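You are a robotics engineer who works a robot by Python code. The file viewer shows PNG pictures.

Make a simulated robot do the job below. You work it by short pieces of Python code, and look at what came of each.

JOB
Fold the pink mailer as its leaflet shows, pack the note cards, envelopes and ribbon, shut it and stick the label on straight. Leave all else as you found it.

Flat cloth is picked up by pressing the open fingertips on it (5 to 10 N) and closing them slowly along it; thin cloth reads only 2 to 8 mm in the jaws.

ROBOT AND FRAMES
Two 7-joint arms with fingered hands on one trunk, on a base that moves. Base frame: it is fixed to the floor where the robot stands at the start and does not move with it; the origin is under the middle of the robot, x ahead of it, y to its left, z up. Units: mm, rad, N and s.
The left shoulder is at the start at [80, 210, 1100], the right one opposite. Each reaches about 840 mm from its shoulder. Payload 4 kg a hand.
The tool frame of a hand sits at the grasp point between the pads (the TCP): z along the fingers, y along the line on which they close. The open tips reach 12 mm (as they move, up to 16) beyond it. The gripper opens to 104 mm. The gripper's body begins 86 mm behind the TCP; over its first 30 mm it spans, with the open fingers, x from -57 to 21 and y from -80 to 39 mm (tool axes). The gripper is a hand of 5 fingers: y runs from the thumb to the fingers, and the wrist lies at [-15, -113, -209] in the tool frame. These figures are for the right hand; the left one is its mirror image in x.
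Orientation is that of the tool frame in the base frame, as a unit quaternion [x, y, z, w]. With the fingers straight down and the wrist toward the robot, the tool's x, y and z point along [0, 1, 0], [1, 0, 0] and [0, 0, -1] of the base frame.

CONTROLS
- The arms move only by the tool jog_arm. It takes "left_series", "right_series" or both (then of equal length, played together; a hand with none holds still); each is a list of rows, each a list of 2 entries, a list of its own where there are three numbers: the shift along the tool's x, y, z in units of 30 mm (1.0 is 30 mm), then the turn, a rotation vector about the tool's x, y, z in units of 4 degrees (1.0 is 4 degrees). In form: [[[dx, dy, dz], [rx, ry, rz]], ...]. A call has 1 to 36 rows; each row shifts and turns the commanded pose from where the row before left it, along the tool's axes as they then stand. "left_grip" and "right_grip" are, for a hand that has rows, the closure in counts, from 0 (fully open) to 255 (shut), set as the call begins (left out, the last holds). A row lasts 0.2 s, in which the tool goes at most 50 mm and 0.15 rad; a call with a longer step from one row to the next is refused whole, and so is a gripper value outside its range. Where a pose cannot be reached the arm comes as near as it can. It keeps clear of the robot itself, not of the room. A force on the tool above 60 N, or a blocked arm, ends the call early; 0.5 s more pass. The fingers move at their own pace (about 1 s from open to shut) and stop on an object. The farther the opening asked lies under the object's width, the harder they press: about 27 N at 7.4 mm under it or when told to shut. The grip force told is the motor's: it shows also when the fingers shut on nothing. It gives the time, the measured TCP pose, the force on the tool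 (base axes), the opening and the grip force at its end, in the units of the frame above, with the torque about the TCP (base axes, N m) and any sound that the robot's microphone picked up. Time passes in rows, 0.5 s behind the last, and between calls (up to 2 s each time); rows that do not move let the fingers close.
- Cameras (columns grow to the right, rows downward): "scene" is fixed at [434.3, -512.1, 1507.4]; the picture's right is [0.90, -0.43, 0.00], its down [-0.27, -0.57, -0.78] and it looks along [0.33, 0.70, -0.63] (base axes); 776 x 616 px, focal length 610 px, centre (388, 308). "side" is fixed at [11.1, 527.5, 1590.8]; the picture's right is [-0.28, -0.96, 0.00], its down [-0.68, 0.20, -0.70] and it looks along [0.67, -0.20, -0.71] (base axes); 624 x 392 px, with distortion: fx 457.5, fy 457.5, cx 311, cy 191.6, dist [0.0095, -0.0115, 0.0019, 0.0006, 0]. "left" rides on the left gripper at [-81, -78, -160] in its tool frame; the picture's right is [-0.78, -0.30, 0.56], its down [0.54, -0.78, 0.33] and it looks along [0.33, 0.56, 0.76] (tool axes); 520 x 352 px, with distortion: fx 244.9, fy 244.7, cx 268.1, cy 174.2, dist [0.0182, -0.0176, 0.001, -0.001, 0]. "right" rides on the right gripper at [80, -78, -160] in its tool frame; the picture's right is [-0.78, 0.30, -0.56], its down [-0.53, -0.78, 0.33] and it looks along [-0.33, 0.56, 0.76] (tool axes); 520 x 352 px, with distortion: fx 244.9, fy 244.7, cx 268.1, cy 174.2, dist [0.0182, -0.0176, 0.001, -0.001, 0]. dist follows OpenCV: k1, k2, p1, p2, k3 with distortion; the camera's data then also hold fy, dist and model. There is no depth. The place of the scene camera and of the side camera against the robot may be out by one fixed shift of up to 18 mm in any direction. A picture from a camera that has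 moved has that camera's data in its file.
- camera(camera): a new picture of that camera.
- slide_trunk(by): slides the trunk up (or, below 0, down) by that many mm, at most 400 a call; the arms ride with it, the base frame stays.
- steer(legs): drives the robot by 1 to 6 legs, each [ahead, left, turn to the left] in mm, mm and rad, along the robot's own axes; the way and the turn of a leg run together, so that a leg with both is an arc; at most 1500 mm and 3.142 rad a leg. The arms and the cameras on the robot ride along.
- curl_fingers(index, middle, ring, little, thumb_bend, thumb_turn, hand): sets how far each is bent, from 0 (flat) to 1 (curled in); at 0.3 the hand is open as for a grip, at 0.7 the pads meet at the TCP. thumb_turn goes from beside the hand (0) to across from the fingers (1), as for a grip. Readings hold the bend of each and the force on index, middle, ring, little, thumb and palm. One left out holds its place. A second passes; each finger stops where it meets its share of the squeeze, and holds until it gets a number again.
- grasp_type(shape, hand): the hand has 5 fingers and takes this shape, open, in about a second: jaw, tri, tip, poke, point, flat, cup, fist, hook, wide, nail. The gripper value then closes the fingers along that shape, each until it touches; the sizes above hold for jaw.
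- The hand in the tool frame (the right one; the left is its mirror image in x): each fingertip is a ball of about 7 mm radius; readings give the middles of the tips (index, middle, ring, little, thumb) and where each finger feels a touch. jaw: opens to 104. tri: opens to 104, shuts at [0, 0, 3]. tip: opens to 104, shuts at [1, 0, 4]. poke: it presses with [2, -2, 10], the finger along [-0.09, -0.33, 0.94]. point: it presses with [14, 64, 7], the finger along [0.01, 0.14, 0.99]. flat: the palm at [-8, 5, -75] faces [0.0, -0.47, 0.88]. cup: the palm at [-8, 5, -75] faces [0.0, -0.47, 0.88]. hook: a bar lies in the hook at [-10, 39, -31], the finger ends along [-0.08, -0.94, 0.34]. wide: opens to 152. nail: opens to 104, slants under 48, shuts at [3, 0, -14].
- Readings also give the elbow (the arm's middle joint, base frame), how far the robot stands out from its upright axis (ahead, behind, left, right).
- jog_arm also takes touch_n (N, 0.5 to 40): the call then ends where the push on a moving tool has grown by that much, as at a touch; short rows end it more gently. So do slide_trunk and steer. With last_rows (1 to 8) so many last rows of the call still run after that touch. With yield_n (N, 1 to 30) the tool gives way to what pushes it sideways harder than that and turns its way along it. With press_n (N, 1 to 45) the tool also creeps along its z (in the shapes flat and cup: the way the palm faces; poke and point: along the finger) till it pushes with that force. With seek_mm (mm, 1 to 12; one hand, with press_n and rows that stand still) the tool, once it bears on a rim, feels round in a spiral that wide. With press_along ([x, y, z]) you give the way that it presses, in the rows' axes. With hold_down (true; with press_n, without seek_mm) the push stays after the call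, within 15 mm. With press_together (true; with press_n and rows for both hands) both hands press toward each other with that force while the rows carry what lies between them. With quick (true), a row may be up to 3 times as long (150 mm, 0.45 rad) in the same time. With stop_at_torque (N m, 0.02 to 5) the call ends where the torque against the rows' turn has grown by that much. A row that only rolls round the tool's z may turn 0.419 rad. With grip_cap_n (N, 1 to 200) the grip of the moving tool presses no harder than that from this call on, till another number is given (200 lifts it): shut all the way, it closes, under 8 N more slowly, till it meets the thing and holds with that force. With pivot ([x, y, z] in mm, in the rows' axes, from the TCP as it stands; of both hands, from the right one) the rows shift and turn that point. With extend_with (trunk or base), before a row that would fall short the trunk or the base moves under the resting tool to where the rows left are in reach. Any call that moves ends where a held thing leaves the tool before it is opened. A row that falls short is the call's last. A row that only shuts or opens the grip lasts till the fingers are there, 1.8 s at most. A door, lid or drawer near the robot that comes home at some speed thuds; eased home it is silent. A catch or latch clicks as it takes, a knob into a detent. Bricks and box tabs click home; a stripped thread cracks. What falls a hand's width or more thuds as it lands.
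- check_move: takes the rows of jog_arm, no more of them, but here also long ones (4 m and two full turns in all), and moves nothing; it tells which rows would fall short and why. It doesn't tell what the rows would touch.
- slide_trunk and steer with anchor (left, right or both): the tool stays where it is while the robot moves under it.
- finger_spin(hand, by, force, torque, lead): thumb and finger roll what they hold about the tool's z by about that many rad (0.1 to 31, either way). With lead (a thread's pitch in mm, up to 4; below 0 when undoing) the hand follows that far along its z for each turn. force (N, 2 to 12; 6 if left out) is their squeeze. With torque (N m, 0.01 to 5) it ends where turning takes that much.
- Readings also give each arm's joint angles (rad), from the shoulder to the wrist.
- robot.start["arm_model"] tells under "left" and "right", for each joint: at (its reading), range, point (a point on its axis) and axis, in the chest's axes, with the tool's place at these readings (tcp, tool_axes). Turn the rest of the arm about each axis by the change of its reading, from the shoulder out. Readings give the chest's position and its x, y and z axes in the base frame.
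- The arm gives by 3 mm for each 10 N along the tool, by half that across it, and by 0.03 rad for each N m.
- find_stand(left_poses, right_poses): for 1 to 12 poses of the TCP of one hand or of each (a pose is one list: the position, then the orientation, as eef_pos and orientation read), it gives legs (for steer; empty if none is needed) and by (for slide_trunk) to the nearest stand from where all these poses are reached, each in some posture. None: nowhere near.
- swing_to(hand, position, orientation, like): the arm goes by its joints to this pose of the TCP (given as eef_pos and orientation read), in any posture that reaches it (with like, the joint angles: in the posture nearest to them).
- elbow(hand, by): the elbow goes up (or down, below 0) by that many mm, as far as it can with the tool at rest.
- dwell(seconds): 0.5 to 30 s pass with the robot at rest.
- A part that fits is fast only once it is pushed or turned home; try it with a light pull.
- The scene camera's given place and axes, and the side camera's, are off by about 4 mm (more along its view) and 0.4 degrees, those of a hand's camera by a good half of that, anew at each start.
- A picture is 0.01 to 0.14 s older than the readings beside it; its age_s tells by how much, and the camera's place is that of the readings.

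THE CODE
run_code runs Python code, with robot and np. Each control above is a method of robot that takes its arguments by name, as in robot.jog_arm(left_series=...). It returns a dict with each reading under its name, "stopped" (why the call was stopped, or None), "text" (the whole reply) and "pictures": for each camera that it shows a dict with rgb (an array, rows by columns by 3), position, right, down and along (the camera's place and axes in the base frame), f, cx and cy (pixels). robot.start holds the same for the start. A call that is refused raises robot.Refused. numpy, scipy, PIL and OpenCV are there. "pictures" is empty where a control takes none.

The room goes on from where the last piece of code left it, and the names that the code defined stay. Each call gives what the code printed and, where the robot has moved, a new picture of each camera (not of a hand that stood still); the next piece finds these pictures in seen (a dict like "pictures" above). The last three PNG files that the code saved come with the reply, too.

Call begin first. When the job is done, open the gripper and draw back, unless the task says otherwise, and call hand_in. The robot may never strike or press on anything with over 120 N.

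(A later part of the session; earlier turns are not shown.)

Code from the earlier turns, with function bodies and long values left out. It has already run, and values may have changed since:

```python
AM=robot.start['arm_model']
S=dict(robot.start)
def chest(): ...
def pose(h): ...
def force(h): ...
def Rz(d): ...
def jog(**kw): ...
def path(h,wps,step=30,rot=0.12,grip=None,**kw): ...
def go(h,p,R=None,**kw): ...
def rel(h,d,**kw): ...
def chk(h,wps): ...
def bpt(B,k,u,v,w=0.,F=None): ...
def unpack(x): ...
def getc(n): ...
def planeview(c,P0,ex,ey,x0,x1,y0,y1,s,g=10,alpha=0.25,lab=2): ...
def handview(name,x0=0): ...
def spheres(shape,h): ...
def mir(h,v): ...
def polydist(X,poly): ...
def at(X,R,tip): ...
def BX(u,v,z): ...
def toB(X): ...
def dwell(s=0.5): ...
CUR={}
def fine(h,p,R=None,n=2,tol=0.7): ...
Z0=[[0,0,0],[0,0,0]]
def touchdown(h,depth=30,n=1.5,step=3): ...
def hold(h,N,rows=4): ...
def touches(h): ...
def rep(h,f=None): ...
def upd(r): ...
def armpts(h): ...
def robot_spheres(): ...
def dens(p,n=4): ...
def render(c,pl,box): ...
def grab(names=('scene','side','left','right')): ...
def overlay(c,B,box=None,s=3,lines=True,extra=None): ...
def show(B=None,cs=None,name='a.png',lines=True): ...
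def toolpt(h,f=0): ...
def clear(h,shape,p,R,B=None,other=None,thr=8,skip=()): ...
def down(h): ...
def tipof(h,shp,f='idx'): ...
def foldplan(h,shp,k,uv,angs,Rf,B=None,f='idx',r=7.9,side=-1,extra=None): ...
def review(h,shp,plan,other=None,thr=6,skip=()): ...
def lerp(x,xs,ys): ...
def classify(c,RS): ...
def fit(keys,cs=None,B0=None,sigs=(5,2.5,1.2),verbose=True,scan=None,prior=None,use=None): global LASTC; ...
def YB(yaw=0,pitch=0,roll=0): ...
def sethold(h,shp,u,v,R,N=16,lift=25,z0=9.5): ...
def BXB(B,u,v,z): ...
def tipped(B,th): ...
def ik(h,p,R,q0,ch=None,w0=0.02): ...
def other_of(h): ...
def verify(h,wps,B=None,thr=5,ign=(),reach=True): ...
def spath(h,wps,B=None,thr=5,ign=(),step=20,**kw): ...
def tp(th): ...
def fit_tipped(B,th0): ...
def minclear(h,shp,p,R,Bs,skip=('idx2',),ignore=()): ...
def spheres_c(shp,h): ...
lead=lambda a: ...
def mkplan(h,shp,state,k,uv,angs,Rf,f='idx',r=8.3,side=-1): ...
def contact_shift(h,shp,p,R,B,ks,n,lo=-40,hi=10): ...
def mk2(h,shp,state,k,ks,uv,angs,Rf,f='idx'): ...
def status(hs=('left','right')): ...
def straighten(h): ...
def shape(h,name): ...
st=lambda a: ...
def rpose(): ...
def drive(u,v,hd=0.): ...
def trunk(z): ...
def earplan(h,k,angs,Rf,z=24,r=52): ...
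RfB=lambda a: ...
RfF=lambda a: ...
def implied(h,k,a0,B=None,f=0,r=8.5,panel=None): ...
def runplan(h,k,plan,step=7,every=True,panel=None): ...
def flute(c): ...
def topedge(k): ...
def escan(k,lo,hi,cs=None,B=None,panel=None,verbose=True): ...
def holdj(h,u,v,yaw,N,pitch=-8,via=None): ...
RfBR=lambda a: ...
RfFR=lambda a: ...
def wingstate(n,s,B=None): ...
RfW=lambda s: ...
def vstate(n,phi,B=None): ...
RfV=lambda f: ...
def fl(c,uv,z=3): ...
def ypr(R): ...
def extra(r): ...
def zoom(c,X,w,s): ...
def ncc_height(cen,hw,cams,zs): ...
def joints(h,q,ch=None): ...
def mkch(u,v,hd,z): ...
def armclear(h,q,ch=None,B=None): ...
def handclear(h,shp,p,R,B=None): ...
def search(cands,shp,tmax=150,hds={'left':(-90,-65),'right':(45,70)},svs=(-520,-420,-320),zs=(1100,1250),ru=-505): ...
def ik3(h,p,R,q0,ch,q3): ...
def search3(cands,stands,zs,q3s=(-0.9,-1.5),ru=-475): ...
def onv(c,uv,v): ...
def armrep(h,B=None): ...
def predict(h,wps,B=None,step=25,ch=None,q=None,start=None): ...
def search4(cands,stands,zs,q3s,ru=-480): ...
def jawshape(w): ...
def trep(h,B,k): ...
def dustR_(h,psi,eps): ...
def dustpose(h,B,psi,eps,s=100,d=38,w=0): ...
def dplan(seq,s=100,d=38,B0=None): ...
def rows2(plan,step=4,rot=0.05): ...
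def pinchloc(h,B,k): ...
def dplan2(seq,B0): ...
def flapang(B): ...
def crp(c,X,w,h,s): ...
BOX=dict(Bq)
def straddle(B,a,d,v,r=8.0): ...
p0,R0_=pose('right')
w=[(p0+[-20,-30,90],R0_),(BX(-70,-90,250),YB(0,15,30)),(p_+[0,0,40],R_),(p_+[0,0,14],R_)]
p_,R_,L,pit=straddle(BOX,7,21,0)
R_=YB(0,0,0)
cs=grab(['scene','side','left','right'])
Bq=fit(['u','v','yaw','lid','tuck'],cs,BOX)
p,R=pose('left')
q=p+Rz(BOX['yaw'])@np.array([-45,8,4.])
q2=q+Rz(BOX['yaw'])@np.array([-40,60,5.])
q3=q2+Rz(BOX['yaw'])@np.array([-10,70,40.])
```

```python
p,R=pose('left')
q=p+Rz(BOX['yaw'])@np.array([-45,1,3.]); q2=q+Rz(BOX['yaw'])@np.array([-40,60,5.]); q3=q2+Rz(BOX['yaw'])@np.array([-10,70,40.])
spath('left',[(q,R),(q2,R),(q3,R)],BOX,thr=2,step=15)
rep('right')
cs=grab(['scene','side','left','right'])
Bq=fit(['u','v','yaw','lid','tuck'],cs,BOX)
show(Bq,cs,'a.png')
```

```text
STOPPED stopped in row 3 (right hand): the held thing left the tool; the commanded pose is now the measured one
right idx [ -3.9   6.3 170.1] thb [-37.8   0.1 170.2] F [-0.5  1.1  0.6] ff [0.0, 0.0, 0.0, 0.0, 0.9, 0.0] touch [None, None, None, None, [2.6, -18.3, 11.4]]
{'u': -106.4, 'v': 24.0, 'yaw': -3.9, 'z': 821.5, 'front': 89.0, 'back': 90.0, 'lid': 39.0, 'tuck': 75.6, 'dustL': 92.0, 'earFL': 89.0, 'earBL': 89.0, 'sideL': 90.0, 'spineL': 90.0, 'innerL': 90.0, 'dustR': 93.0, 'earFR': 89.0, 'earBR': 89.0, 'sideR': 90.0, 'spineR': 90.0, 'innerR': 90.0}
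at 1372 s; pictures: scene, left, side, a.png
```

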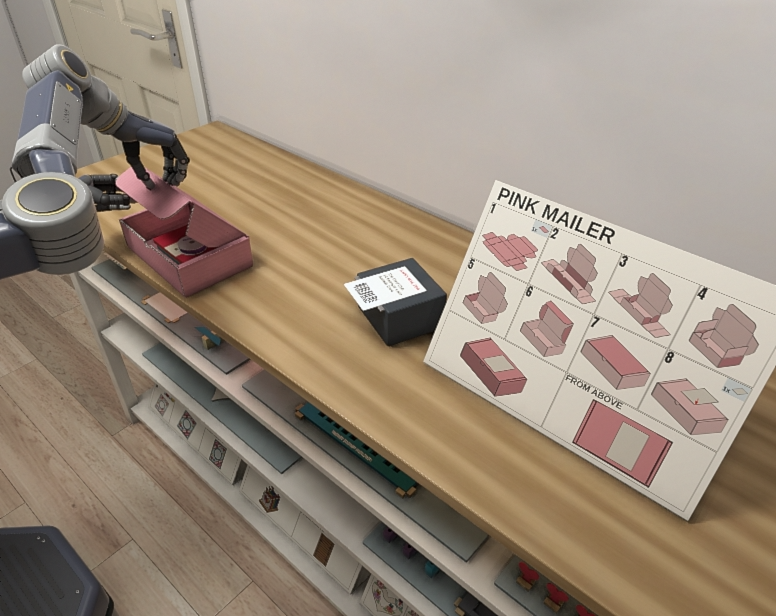

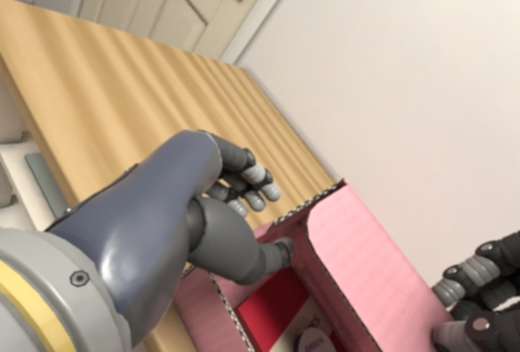

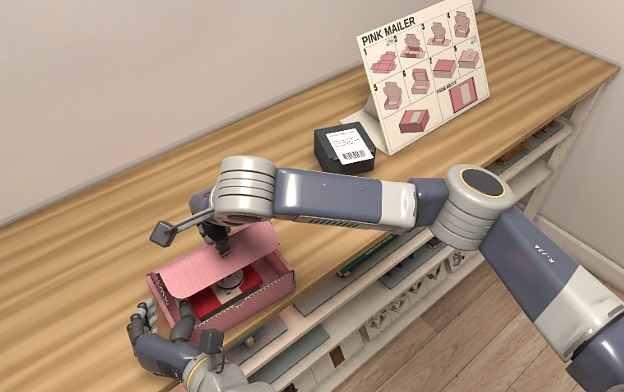

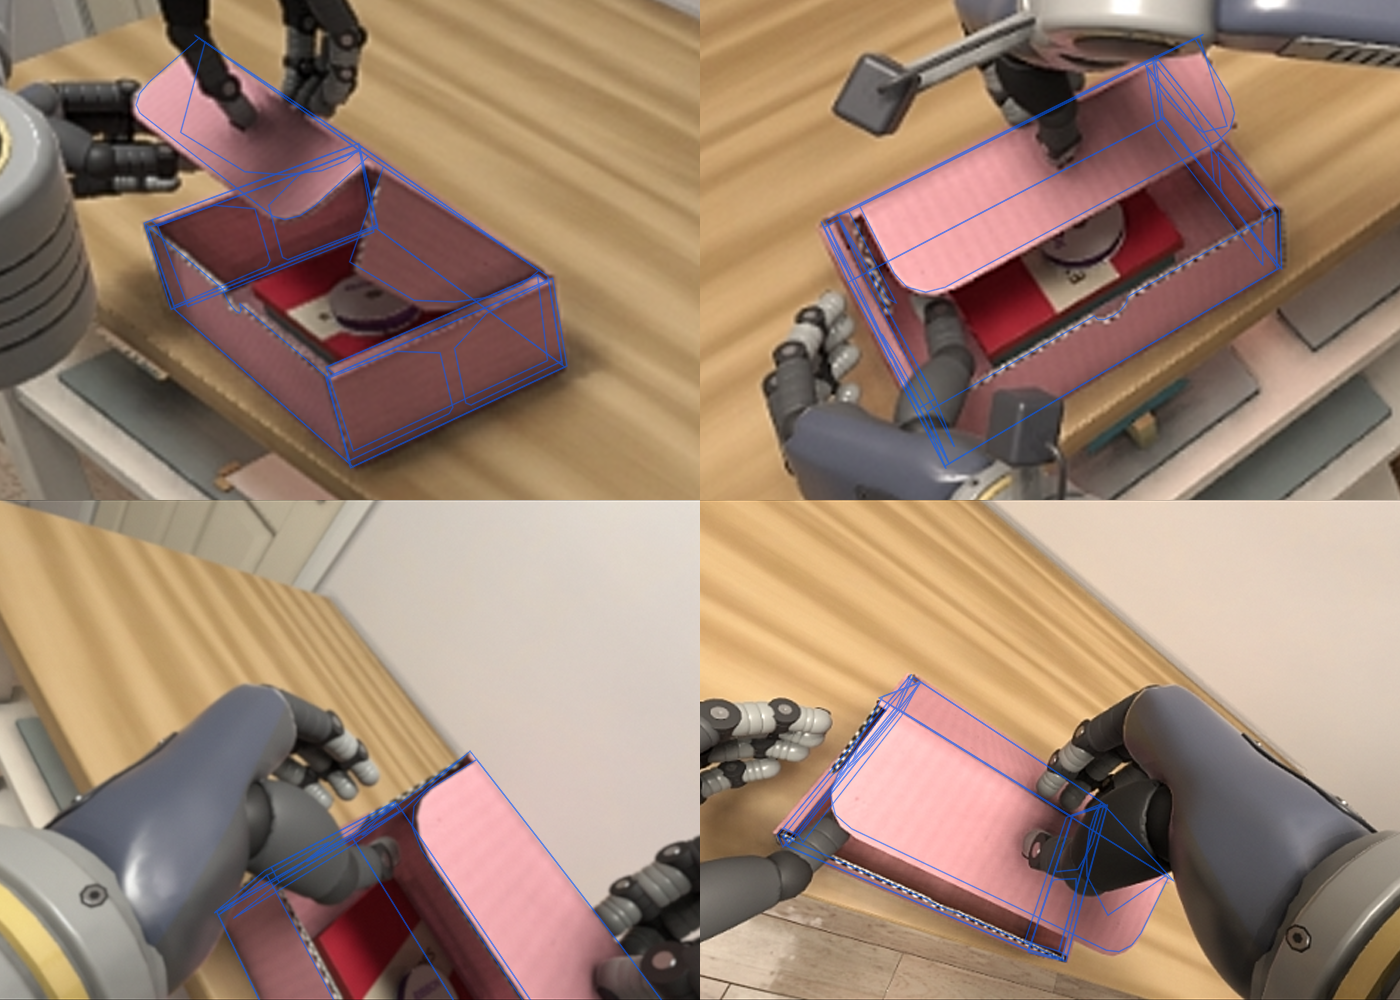

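```python
BOX.update(Bq)
spath('left',[(q,R),(q2,R),(q3,R)],BOX,thr=2,step=15)
rep('right'); rep('left')
cs=grab(['scene','side','left','right'])
Bq=fit(['u','v','yaw','lid','tuck'],cs,BOX)
show(Bq,cs,'a.png')
```

```text
right idx [ -5.7   7.9 170.5] thb [-38.5   1.7 169.4] F [-0.2 -0.7  1.7] ff [0.1, 0.1, 0.0, 0.0, 2.0, 0.0] touch [None, None, None, None, [2.6, -19.4, 12.8]]
left idx [-101.8  258.1  159.4] thb [-122.4  215.9  154.7] F [-0.3  0.2 -0.3] ff [0.0, 0.1, 0.0, 0.0, 0.0, 0.0] touch None
{'u': -105.3, 'v': 23.5, 'yaw': -4.0, 'z': 821.5, 'front': 89.0, 'back': 90.0, 'lid': 40.0, 'tuck': 74.3, 'dustL': 92.0, 'earFL': 89.0, 'earBL': 89.0, 'sideL': 90.0, 'spineL': 90.0, 'innerL': 90.0, 'dustR': 93.0, 'earFR': 89.0, 'earBR': 89.0, 'sideR': 90.0, 'spineR': 90.0, 'innerR': 90.0}
at 1376 s; pictures: scene, left, side, a.png
```

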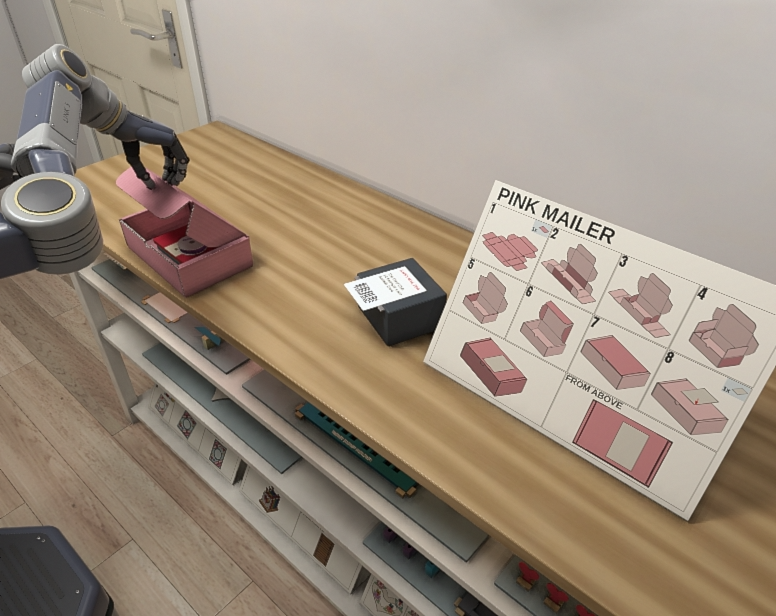

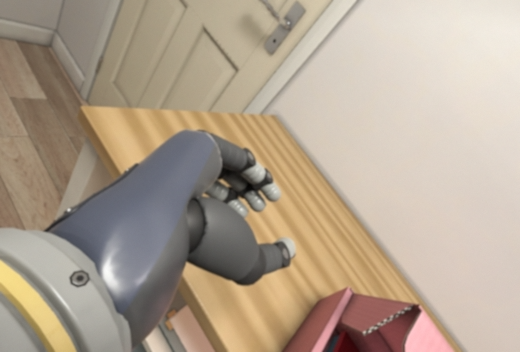

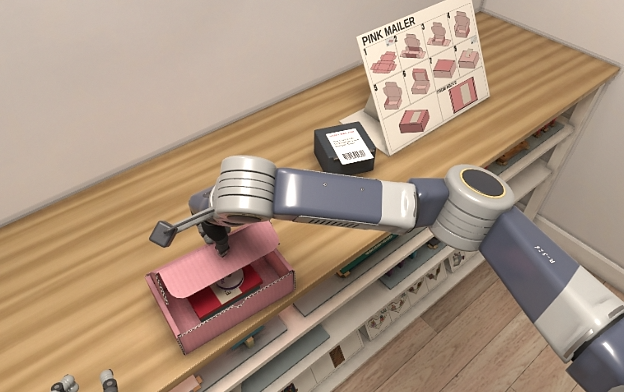

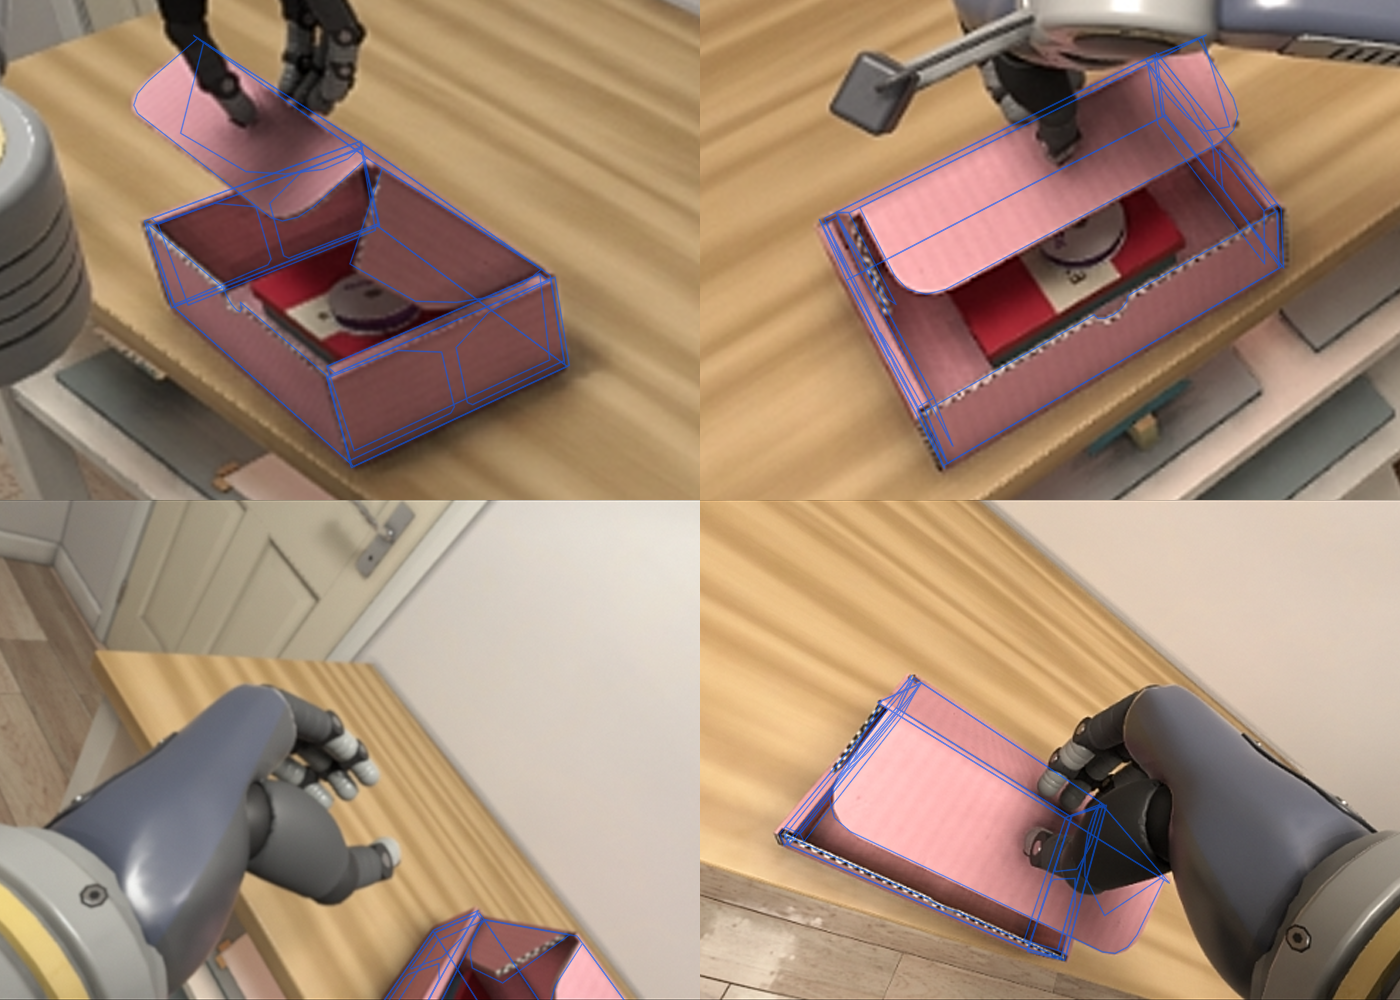

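```python
BOX.update(Bq)
for th,a,d in ((44,9,20),(49,10,19),(54,11,17),(58,12,16),(62,13,15)):
    Bt=dict(BOX,lid=th,tuck=74)
    p_,R_,L,pit=straddle(Bt,a,d,0,r=7.5)
    r=go('right',p_,R_,step=3,rot=0.03)
    if r['stopped']: r=go('right',p_,R_,step=3,rot=0.03)
    print(th,round(pit,1),end=' '); trep('right',Bt,'lid')
    if np.linalg.norm(force('right'))>12: break
cs=grab(['scene','side','left','right'])
Bq=fit(['u','v','yaw','lid','tuck'],cs,Bt)
show(Bq,cs,'a.png')
```

```text
44 2.6 [[267.0, 5.0, -9.0], [267.0, -12.0, -9.0], [289.0, -1.0, 16.0]] F [ 0.6 -0.3  1.6] ff [0.2, 0.7, 0.0, 0.1, 1.2, 0.0] w 20.7
49 5.6 [[263.0, 5.0, -6.0], [262.0, -10.0, -7.0], [286.0, -2.0, 19.0]] F [-1.3 -0.6  2.7] ff [0.0, 0.7, 0.1, 0.0, 2.8, 0.0] w 17.5
54 7.6 [[264.0, 7.0, -8.0], [263.0, -11.0, -8.0], [287.0, 0.0, 13.0]] F [0.8 0.  2.5] ff [0.0, 2.0, 0.1, 0.1, 1.2, 0.0] w 19.9
58 9.4 [[261.0, 7.0, -9.0], [261.0, -10.0, -8.0], [286.0, 2.0, 13.0]] F [-0.5 -0.1  1.4] ff [0.0, 1.9, 0.0, 0.1, 0.9, 0.1] w 19.0
62 11.2 [[260.0, 6.0, -6.0], [260.0, -11.0, -6.0], [286.0, 0.0, 15.0]] F [-1.   0.9  1.7] ff [0.1, 1.8, 0.1, 0.1, 0.7, 0.1] w 18.2
{'u': -106.8, 'v': 24.1, 'yaw': -4.6, 'z': 821.5, 'front': 89.0, 'back': 90.0, 'lid': 64.0, 'tuck': 72.8, 'dustL': 92.0, 'earFL': 89.0, 'earBL': 89.0, 'sideL': 90.0, 'spineL': 90.0, 'innerL': 90.0, 'dustR': 93.0, 'earFR': 89.0, 'earBR': 89.0, 'sideR': 90.0, 'spineR': 90.0, 'innerR': 90.0}
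at 1383 s; pictures: scene, right, side, a.png
```

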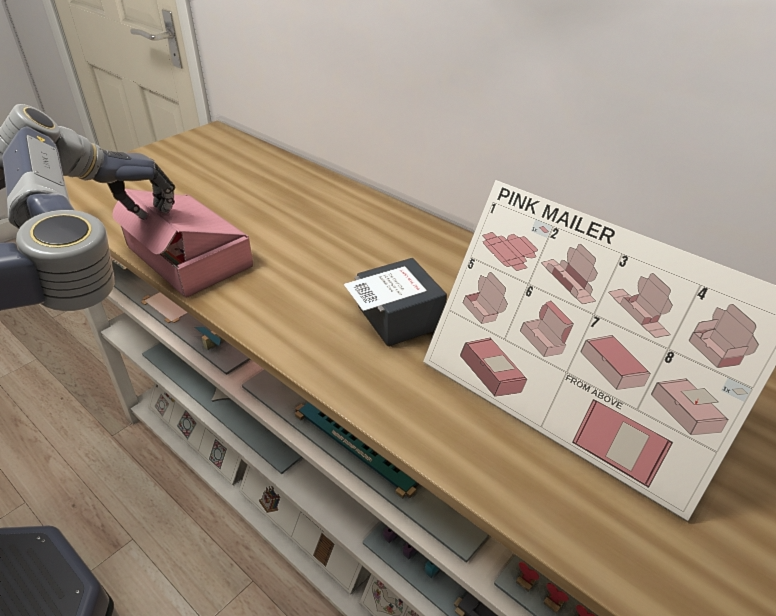

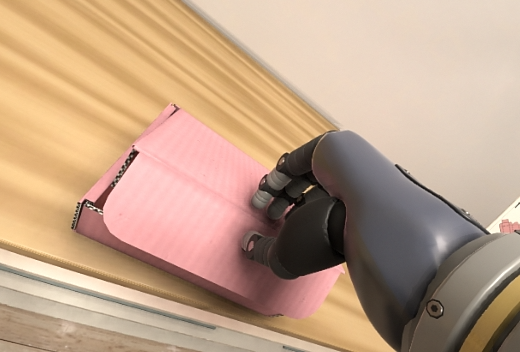

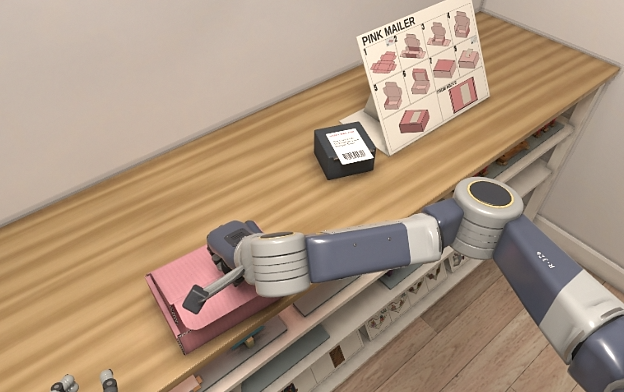

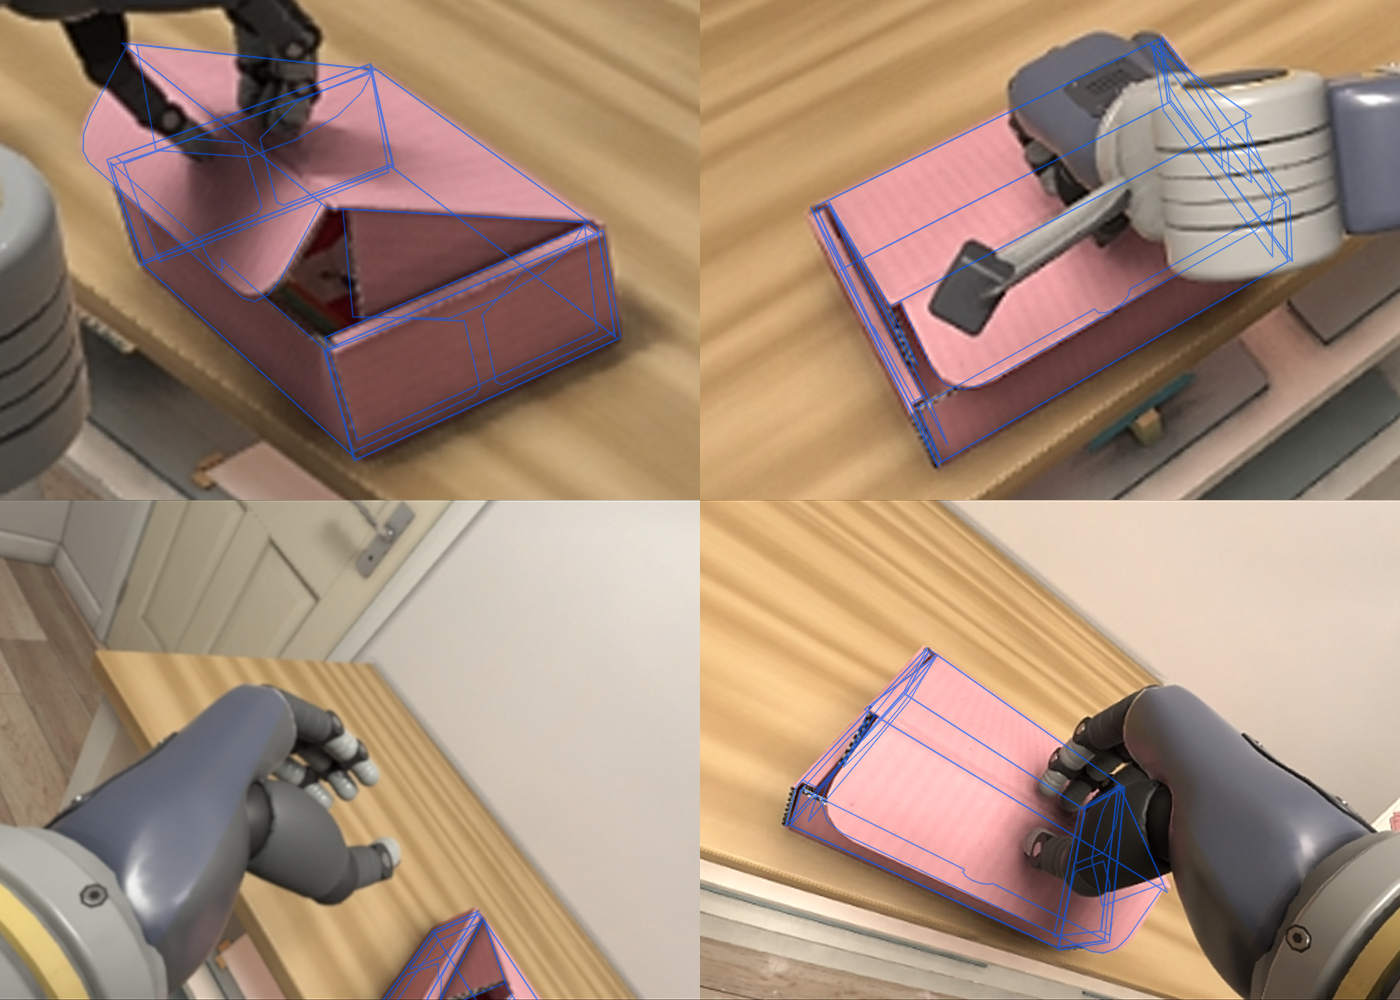

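```python
BOX.update(Bq)
for th,a,d in ((56,11,17),(50,10,19),(44,9,20)):
    Bt=dict(BOX,lid=th,tuck=74)
    p_,R_,L,pit=straddle(Bt,a,d,0,r=9)
    r=go('right',p_,None,step=4,rot=0.03)
    if r['stopped']: r=go('right',p_,None,step=4,rot=0.03)
    print(th,end=' '); trep('right',Bt,'lid')
cs=grab(['scene','side','left','right'])
Bq=fit(['u','v','yaw','lid','tuck'],cs,Bt,scan={'lid':range(40,66,2)})
show(Bq,cs,'a.png')
```

```text
56 [[264.0, 6.0, -6.0], [264.0, -11.0, -6.0], [287.0, -0.0, 17.0]] F [ 0.1 -0.2  0.7] ff [0.0, 0.1, 0.0, 0.0, 0.3, 0.0] w 18.1
50 [[265.0, 5.0, -11.0], [265.0, -12.0, -11.0], [287.0, -1.0, 15.0]] F [-0.4  0.4 -0.1] ff [0.1, 0.0, 0.0, 0.0, 0.0, 0.1] w 18.0
44 [[266.0, 8.0, -9.0], [266.0, -9.0, -9.0], [285.0, 2.0, 19.0]] F [ 0.1 -0.  -0.8] ff [0.0, 0.1, 0.0, 0.0, 0.0, 0.1] w 18.0
{'u': -107.1, 'v': 23.8, 'yaw': -4.4, 'z': 821.5, 'front': 89.0, 'back': 90.0, 'lid': 52.6, 'tuck': 71.7, 'dustL': 92.0, 'earFL': 89.0, 'earBL': 89.0, 'sideL': 90.0, 'spineL': 90.0, 'innerL': 90.0, 'dustR': 93.0, 'earFR': 89.0, 'earBR': 89.0, 'sideR': 90.0, 'spineR': 90.0, 'innerR': 90.0}
at 1387 s; pictures: scene, right, side, a.png
```

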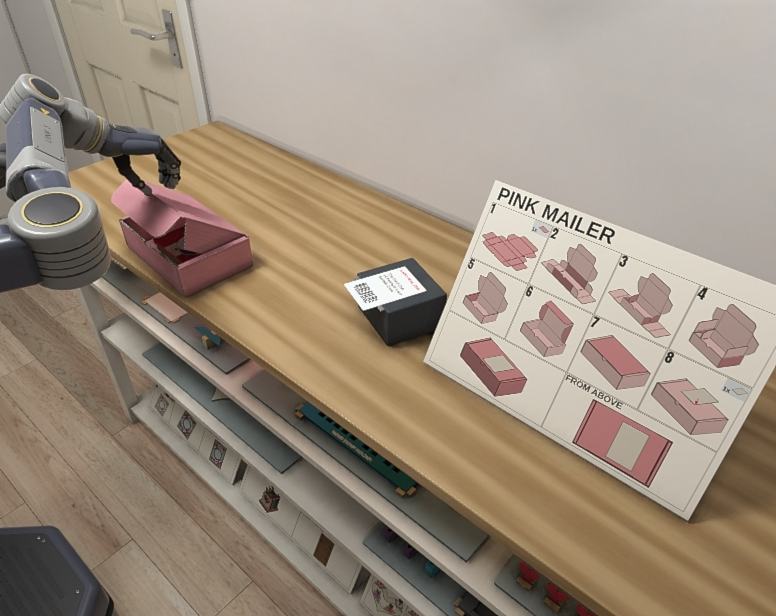

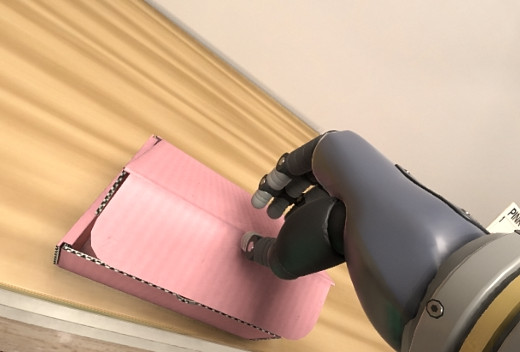

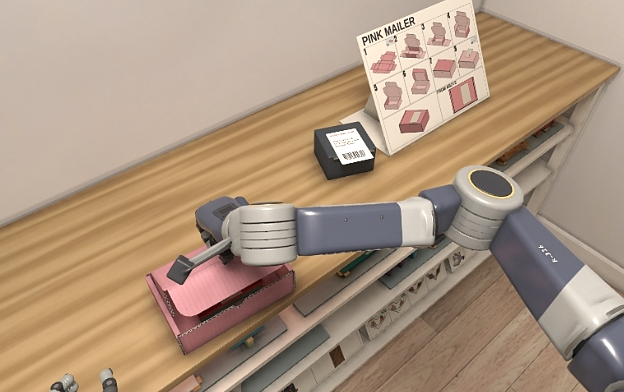

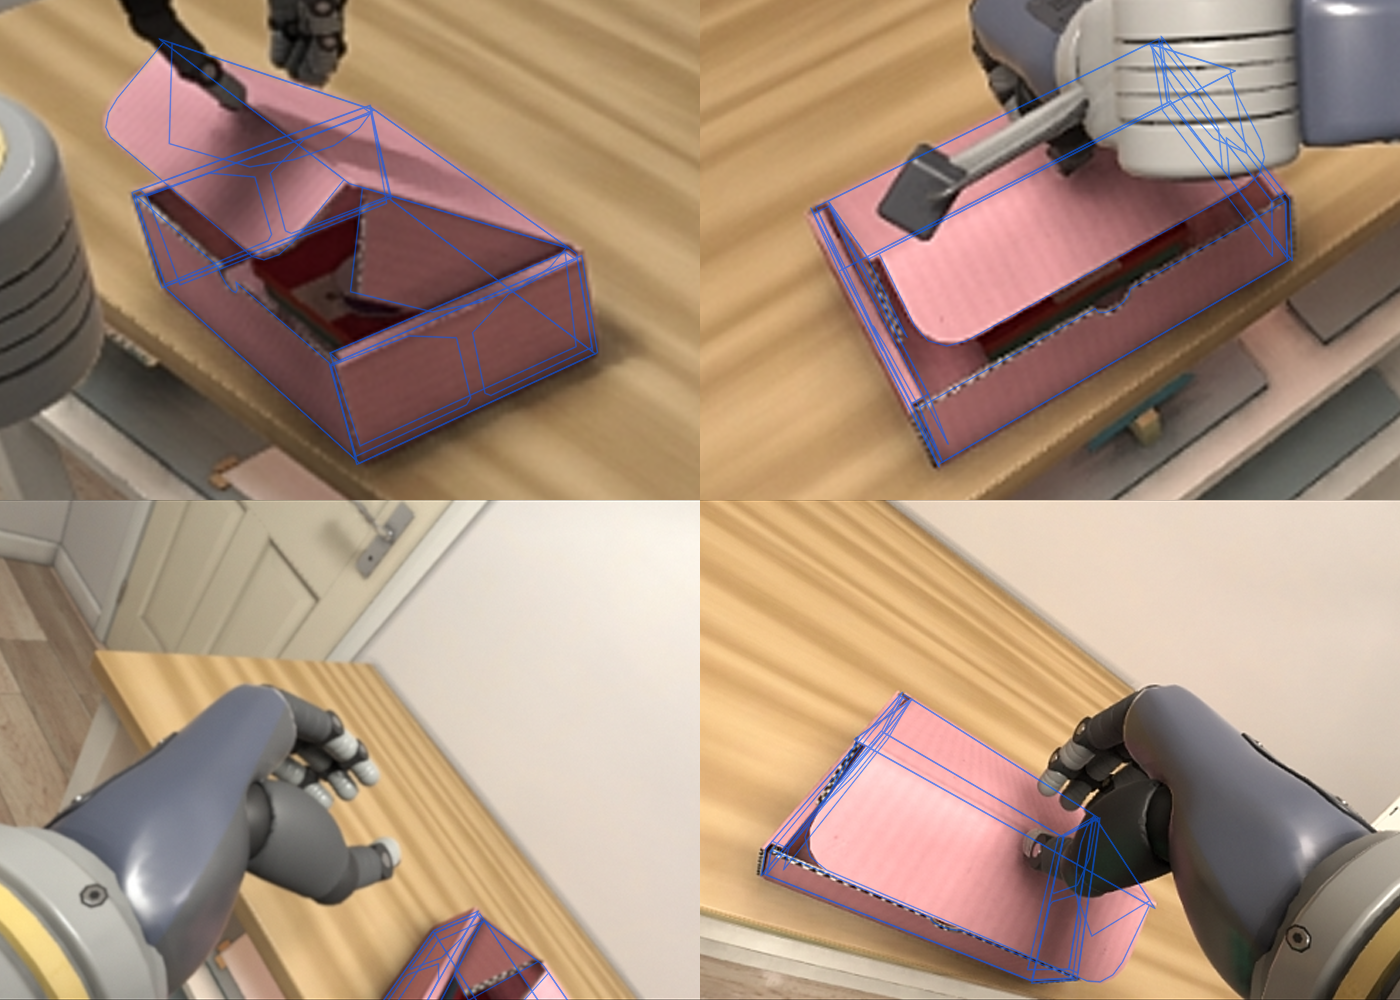

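```python
BOX.update(Bq)
rel('right',[-20,0,60],step=15)
Rs=YB(-87,0,0); ps=BX(84.5,0,48)
print(clear('left','jaw',ps,Rs,BOX,None,thr=6))
for th,ph,a,d in ((53,72,18,34),(58,85,19,35),(63,100,20,35),(66,104,20,35),(70,102,20,35)):
    Bt=dict(BOX,lid=th,tuck=ph)
    p_,R_,L,pit=straddle(Bt,a,d,0)
    print(th,ph,toB(p_).round(),round(L,1),round(pit,1),clear('right','jaw30',p_,R_,Bt,('left','jaw',ps,Rs),thr=12), 'tip',toB(bpt(Bt,'tuck',330.4,0)).round(1))
print(rpose(),chest())
```

```text
{'back': ('thb2', 0.5), 'lid': ('idx1', 0.6)}
53 72 [-46.  -0. 142.] 52.3 9.4 {'lid': ('idx2', -3.6), 'tuck': ('thb2', -1.4)} tip [-85.2  -0.  115.6]
58 85 [-50.   0. 128.] 51.8 22.6 {'lid': ('mid2', -3.6), 'tuck': ('thb2', -1.5)} tip [-79.8   0.   93. ]
63 100 [-52.  -0. 113.] 49.0 36.6 {'lid': ('mid2', -2.6), 'tuck': ('thb2', -1.0)} tip [-68.2  -0.   73.5]
66 104 [-53.   0. 106.] 47.9 42.3 {'lid': ('idx2', -2.1), 'tuck': ('thb2', -0.7)} tip [-64.6   0.   65.4]
70 102 [-56.   0.  98.] 48.5 44.9 {'front': ('thb2', 10.8), 'lid': ('idx2', -2.3), 'tuck': ('thb2', -0.8)} tip [-66.3   0.   56.1]
(array([-768.56,   37.07]), np.float64(0.2318329076675188)) (array([ -96.9,  300.8, 1126.8]), array([[ 0.92, -0.38,  0.  ],
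       [ 0.38,  0.92,  0.  ],
       [-0.  , -0.  ,  1.  ]]))
at 1388 s; pictures: scene, right, side
```

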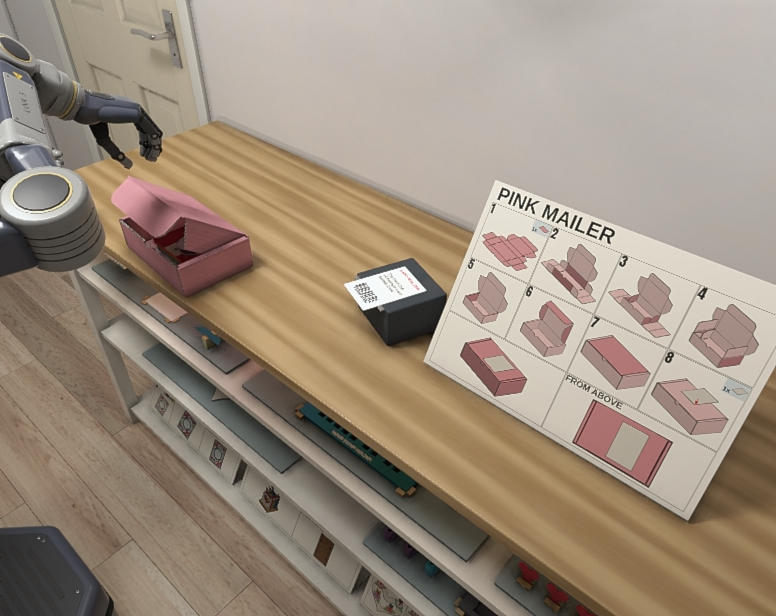

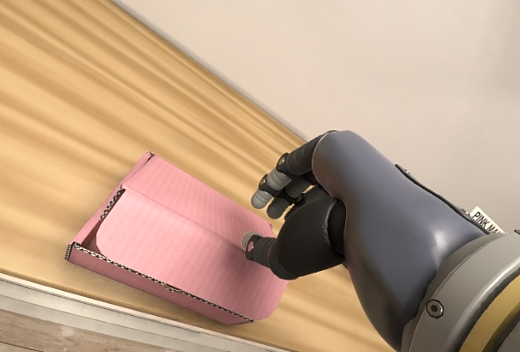

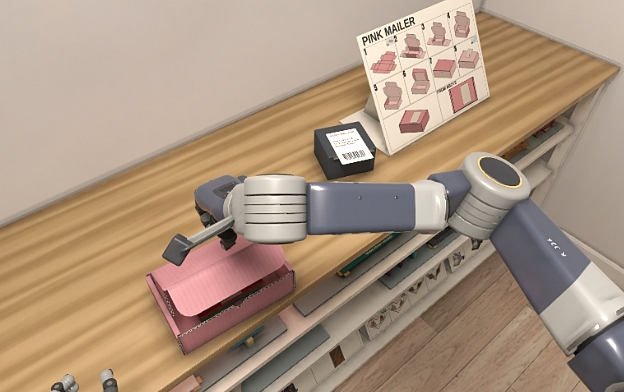

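```python
pl,Rl=pose('left'); pr,Rr=pose('right'); (u0,v0),h0=rpose(); z0=S['chest position'][2]
for (u,v,z) in ((-700,30,1230),(-680,0,1250),(-660,-10,1270),(-690,-30,1230),(-720,0,1200)):
    ch=mkch(u,v,0,z); d=np.array([u-u0,v-v0,z-z0])
    print(u,v,z)
    w=[(BX(60,200,220),YB(-70,0,-30)),(ps+[15,0,130],Rs),(ps+[10,0,0],Rs),(ps,Rs)]
    predict('left',w,ch=ch,start=(pl+d,Rl))
    w=[straddle(dict(BOX,lid=th,tuck=ph),a,dd,0)[:2] for th,ph,a,dd in ((53,72,18,34),(58,85,19,35),(63,100,20,35),(70,102,20,35))]
    predict('right',w,ch=ch,start=(pr+d,Rr))
```

```text
-700 30 1230
pred {'err': -36.9, 'margin': 0, 'h_table': 37.0, 'h_tiptable': 37.0} q [-0.18  1.3   0.1   0.03  0.58 -1.18 -1.61] elb [-343.  185. 1132.]
pred {'err': -0.0, 'margin': 42} q [ 0.28  0.3  -1.28  1.57 -1.08 -1.1   1.4 ] elb [-547. -223.  942.]
-680 0 1250
pred {'err': -31.7, 'margin': 0, 'h_table': 37.0, 'h_tiptable': 37.0} q [-0.13  1.27  0.1   0.03  0.58 -1.23 -1.66] elb [-324.  168. 1142.]
pred {'err': -0.0, 'margin': 39} q [ 0.14  0.32 -1.28  1.48 -1.11 -1.21  1.5 ] elb [-515. -243.  964.]
-660 -10 1270
pred {'err': -24.9, 'margin': 0, 'h_table': 37.0, 'h_tiptable': 37.0} q [-0.12  1.23  0.1   0.03  0.58 -1.24 -1.69] elb [-308.  163. 1152.]
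pred {'err': -0.0, 'margin': 37} q [ 0.09  0.28 -1.28  1.44 -1.17 -1.24  1.57] elb [-506. -248.  980.]
-690 -30 1230
pred {'err': -39.2, 'margin': 0, 'h_table': 37.0, 'h_tiptable': 37.0} q [-0.08  1.3   0.1   0.03  0.57 -1.28 -1.68] elb [-329.  152. 1132.]
pred {'err': -0.0, 'margin': 39} q [-0.02  0.5  -1.28  1.43 -0.95 -1.35  1.52] elb [-473. -258.  964.]
-720 0 1200
pred {'err': -48.4, 'margin': 0, 'h_table': 37.0, 'h_tiptable': 37.0} q [-0.13  1.35  0.1   0.03  0.57 -1.23 -1.62] elb [-356.  169. 1117.]
pred {'err': -0.0, 'margin': 43} q [ 0.11  0.53 -1.28  1.51 -0.88 -1.27  1.42] elb [-497. -247.  939.]
at 1388 s; pictures: none, as the robot has not moved
```

```python
def moved(h,u,v,hd,z):
    p,R=pose(h); (u0,v0),h0=rpose(); z0=S['chest position'][2]; Q=Rz(hd-h0)
    return Q@(p-[u0,v0,0])+[u,v,z-z0],Q@R
for (u,v,hd,z) in ((-600,0,0,1250),(-620,30,-15,1250),(-640,60,-20,1230),(-600,60,-20,1230)):
    ch=mkch(u,v,hd,z)
    print(u,v,hd,z,moved('left',u,v,hd,z)[0].round(),moved('right',u,v,hd,z)[0].round())
    w=[(BX(60,200,220),YB(-70,0,-30)),(ps+[25,40,90],Rs),(ps+[10,0,0],Rs),(ps,Rs)]
    predict('left',w,ch=ch,start=moved('left',u,v,hd,z))
    w=[straddle(dict(BOX,lid=th,tuck=ph),a,dd,0)[:2] for th,ph,a,dd in ((53,72,18,34),(58,85,19,35),(63,100,20,35),(70,102,20,35))]
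    predict('right',w,ch=ch,start=moved('right',u,v,hd,z))
print(AM['left']['range'])
```

```text
-600 0 0 1250 [ -36.  231. 1098.] [  13.  -11. 1170.]
pred {'err': -0.0, 'margin': 0, 'h_table': 37.0, 'h_tiptable': 37.0} q [-0.19  0.9   0.1   0.7   0.56 -1.53 -1.48] elb [-302.  165. 1050.]
pred {'err': -0.0, 'margin': 21} q [ 0.24 -0.05 -1.28  1.64 -1.43 -1.12  1.44] elb [-546. -225.  950.]
-620 30 -15 1250 [ -15.  107. 1098.] [ -31. -139. 1170.]
pred {'box': 37.5, 'err': -0.0, 'margin': 0, 'h_table': 37.0, 'h_tiptable': 37.0} q [ 0.05  0.78  0.1   0.91  0.57 -1.6  -1.42] elb [-298.  167. 1024.]
pred {'err': -0.0, 'margin': 38} q [-0.02  0.23 -1.28  1.53 -1.17 -1.12  1.46] elb [-541. -229.  957.]
-640 60 -20 1230 [ -31.   84. 1078.] [ -68. -160. 1150.]
pred {'box': 33.6, 'err': -0.0, 'margin': 0, 'h_table': 37.0, 'h_tiptable': 37.0} q [ 0.1   0.82  0.1   0.9   0.56 -1.61 -1.37] elb [-295.  177. 1013.]
pred {'err': -0.0, 'margin': 43} q [-0.    0.32 -1.28  1.56 -1.05 -1.04  1.39] elb [-562. -214.  943.]
-600 60 -20 1230 [   9.   84. 1078.] [ -28. -160. 1150.]
pred {'box': 20.4, 'err': -0.0, 'margin': 0, 'h_table': 37.0, 'h_tiptable': 37.0} q [ 0.08  0.69  0.1   1.13  0.58 -1.67 -1.3 ] elb [-287.  180.  986.]
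pred {'err': -0.0, 'margin': 37} q [ 0.08  0.1  -1.28  1.66 -1.22 -0.96  1.32] elb [-585. -193.  931.]
[[-1.8675, 1.8675], [-1.15192, 2.16421], [-2.56563, 2.56563], [0.03491, 2.56563], [-2.86234, 2.86234], [-2.00713, 2.00713], [-3.00197, 3.00197]]
at 1388 s; pictures: none, as the robot has not moved
```

```python
trunk(1250)
drive(-620,30,-15)
status()
jog(left_series=[Z0]*2,left_grip=0); CUR['left']='jaw'
w=[(BX(70,170,220),YB(-70,0,-30)),(ps+[25,40,90],Rs),(ps+[12,0,0],Rs)]
print(verify('left',w,BOX,thr=6))
print(chk('left',w))
```

```text
robot (array([-619.03,   29.85]), np.float64(-14.607773986220803))
left p [ -14.1  113.1 1098.5] z [ 0.73 -0.65 -0.23] y [ 0.66  0.75 -0.01] F [ 0.4  0.1 -0.1] ff [0.0, 0.0, 0.1, 0.0, 0.0, 0.0] w 30.4 q [-0.04  0.09  0.11  2.07 -0.17 -0.78  1.57] elbow [-481.  208.  953.]
right p [ -29.4 -132.8 1169.6] z [ 0.18 -0.06 -0.98] y [ 0.93 -0.32  0.19] F [-0.5  0.   0.3] ff [0.0, 0.0, 0.0, 0.0, 0.0, 0.0] w 18.0 q [ 0.21  1.65 -1.29  1.39  0.81 -1.54  1.16] elbow [-336. -343. 1269.]
t 1392.7 stopped None
True
every row is in reach
left fingertips at the last pose, as now bent (base frame): [[622.0, 515.0, 864.0], [639.0, 520.0, 864.0], [655.0, 524.0, 868.0], [666.0, 534.0, 886.0], [586.0, 625.0, 866.0]]
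at 1401 s; pictures: scene, right, left, side
```

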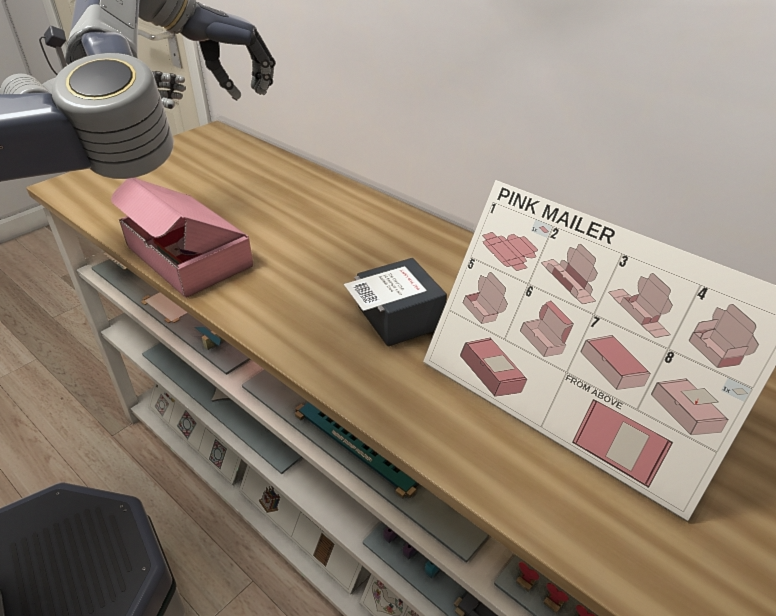

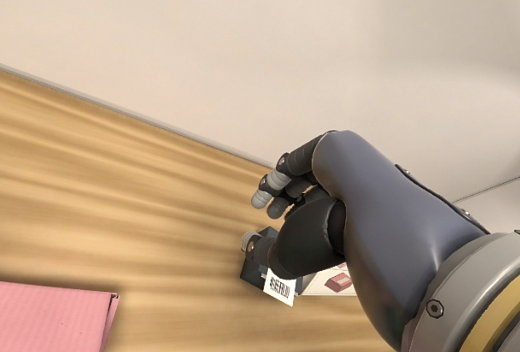

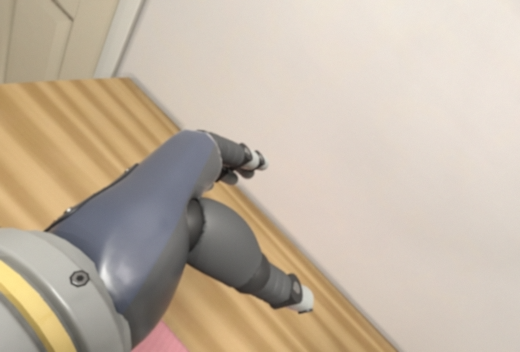

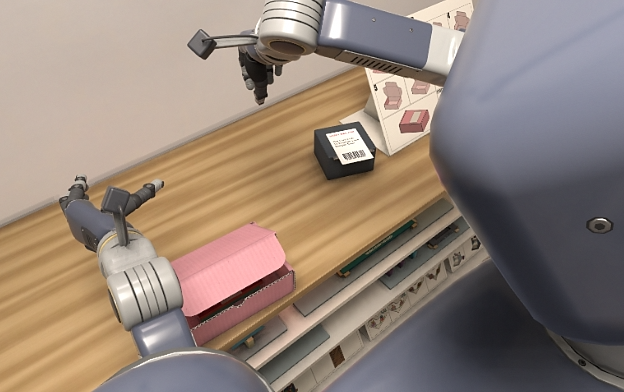

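```python
upd(robot.elbow(hand='left',by=150)); armrep('left')
path('left',w[:1],step=25,rot=0.11); armrep('left')
path('left',w[1:2],step=20,rot=0.11); armrep('left')
cs=grab(['scene','side','left','right'])
Bq=fit(['u','v','yaw','lid','tuck'],cs,BOX)
show(Bq,cs,'a.png')
```

```text
left [ -16.  112. 1099.] q [-1.14  0.97  1.78  2.07  0.24 -0.82  0.22] elb [-464.  -38. 1084.] arm {} hand {}
left [ -22.  188. 1041.] q [ 0.59  1.21 -0.4   0.64  1.21 -2.02 -0.92] elb [-230.  308. 1129.] arm {} hand {}
left [  3.  58. 955.] q [ 0.42  0.98 -0.54  0.96  1.08 -1.63 -1.19] elb [-252.  260. 1069.] arm {} hand {}
{'u': -105.5, 'v': 25.9, 'yaw': -4.7, 'z': 821.5, 'front': 89.0, 'back': 90.0, 'lid': 52.8, 'tuck': 65.7, 'dustL': 92.0, 'earFL': 89.0, 'earBL': 89.0, 'sideL': 90.0, 'spineL': 90.0, 'innerL': 90.0, 'dustR': 93.0, 'earFR': 89.0, 'earBR': 89.0, 'sideR': 90.0, 'spineR': 90.0, 'innerR': 90.0}
at 1417 s; pictures: scene, left, side, a.png
```

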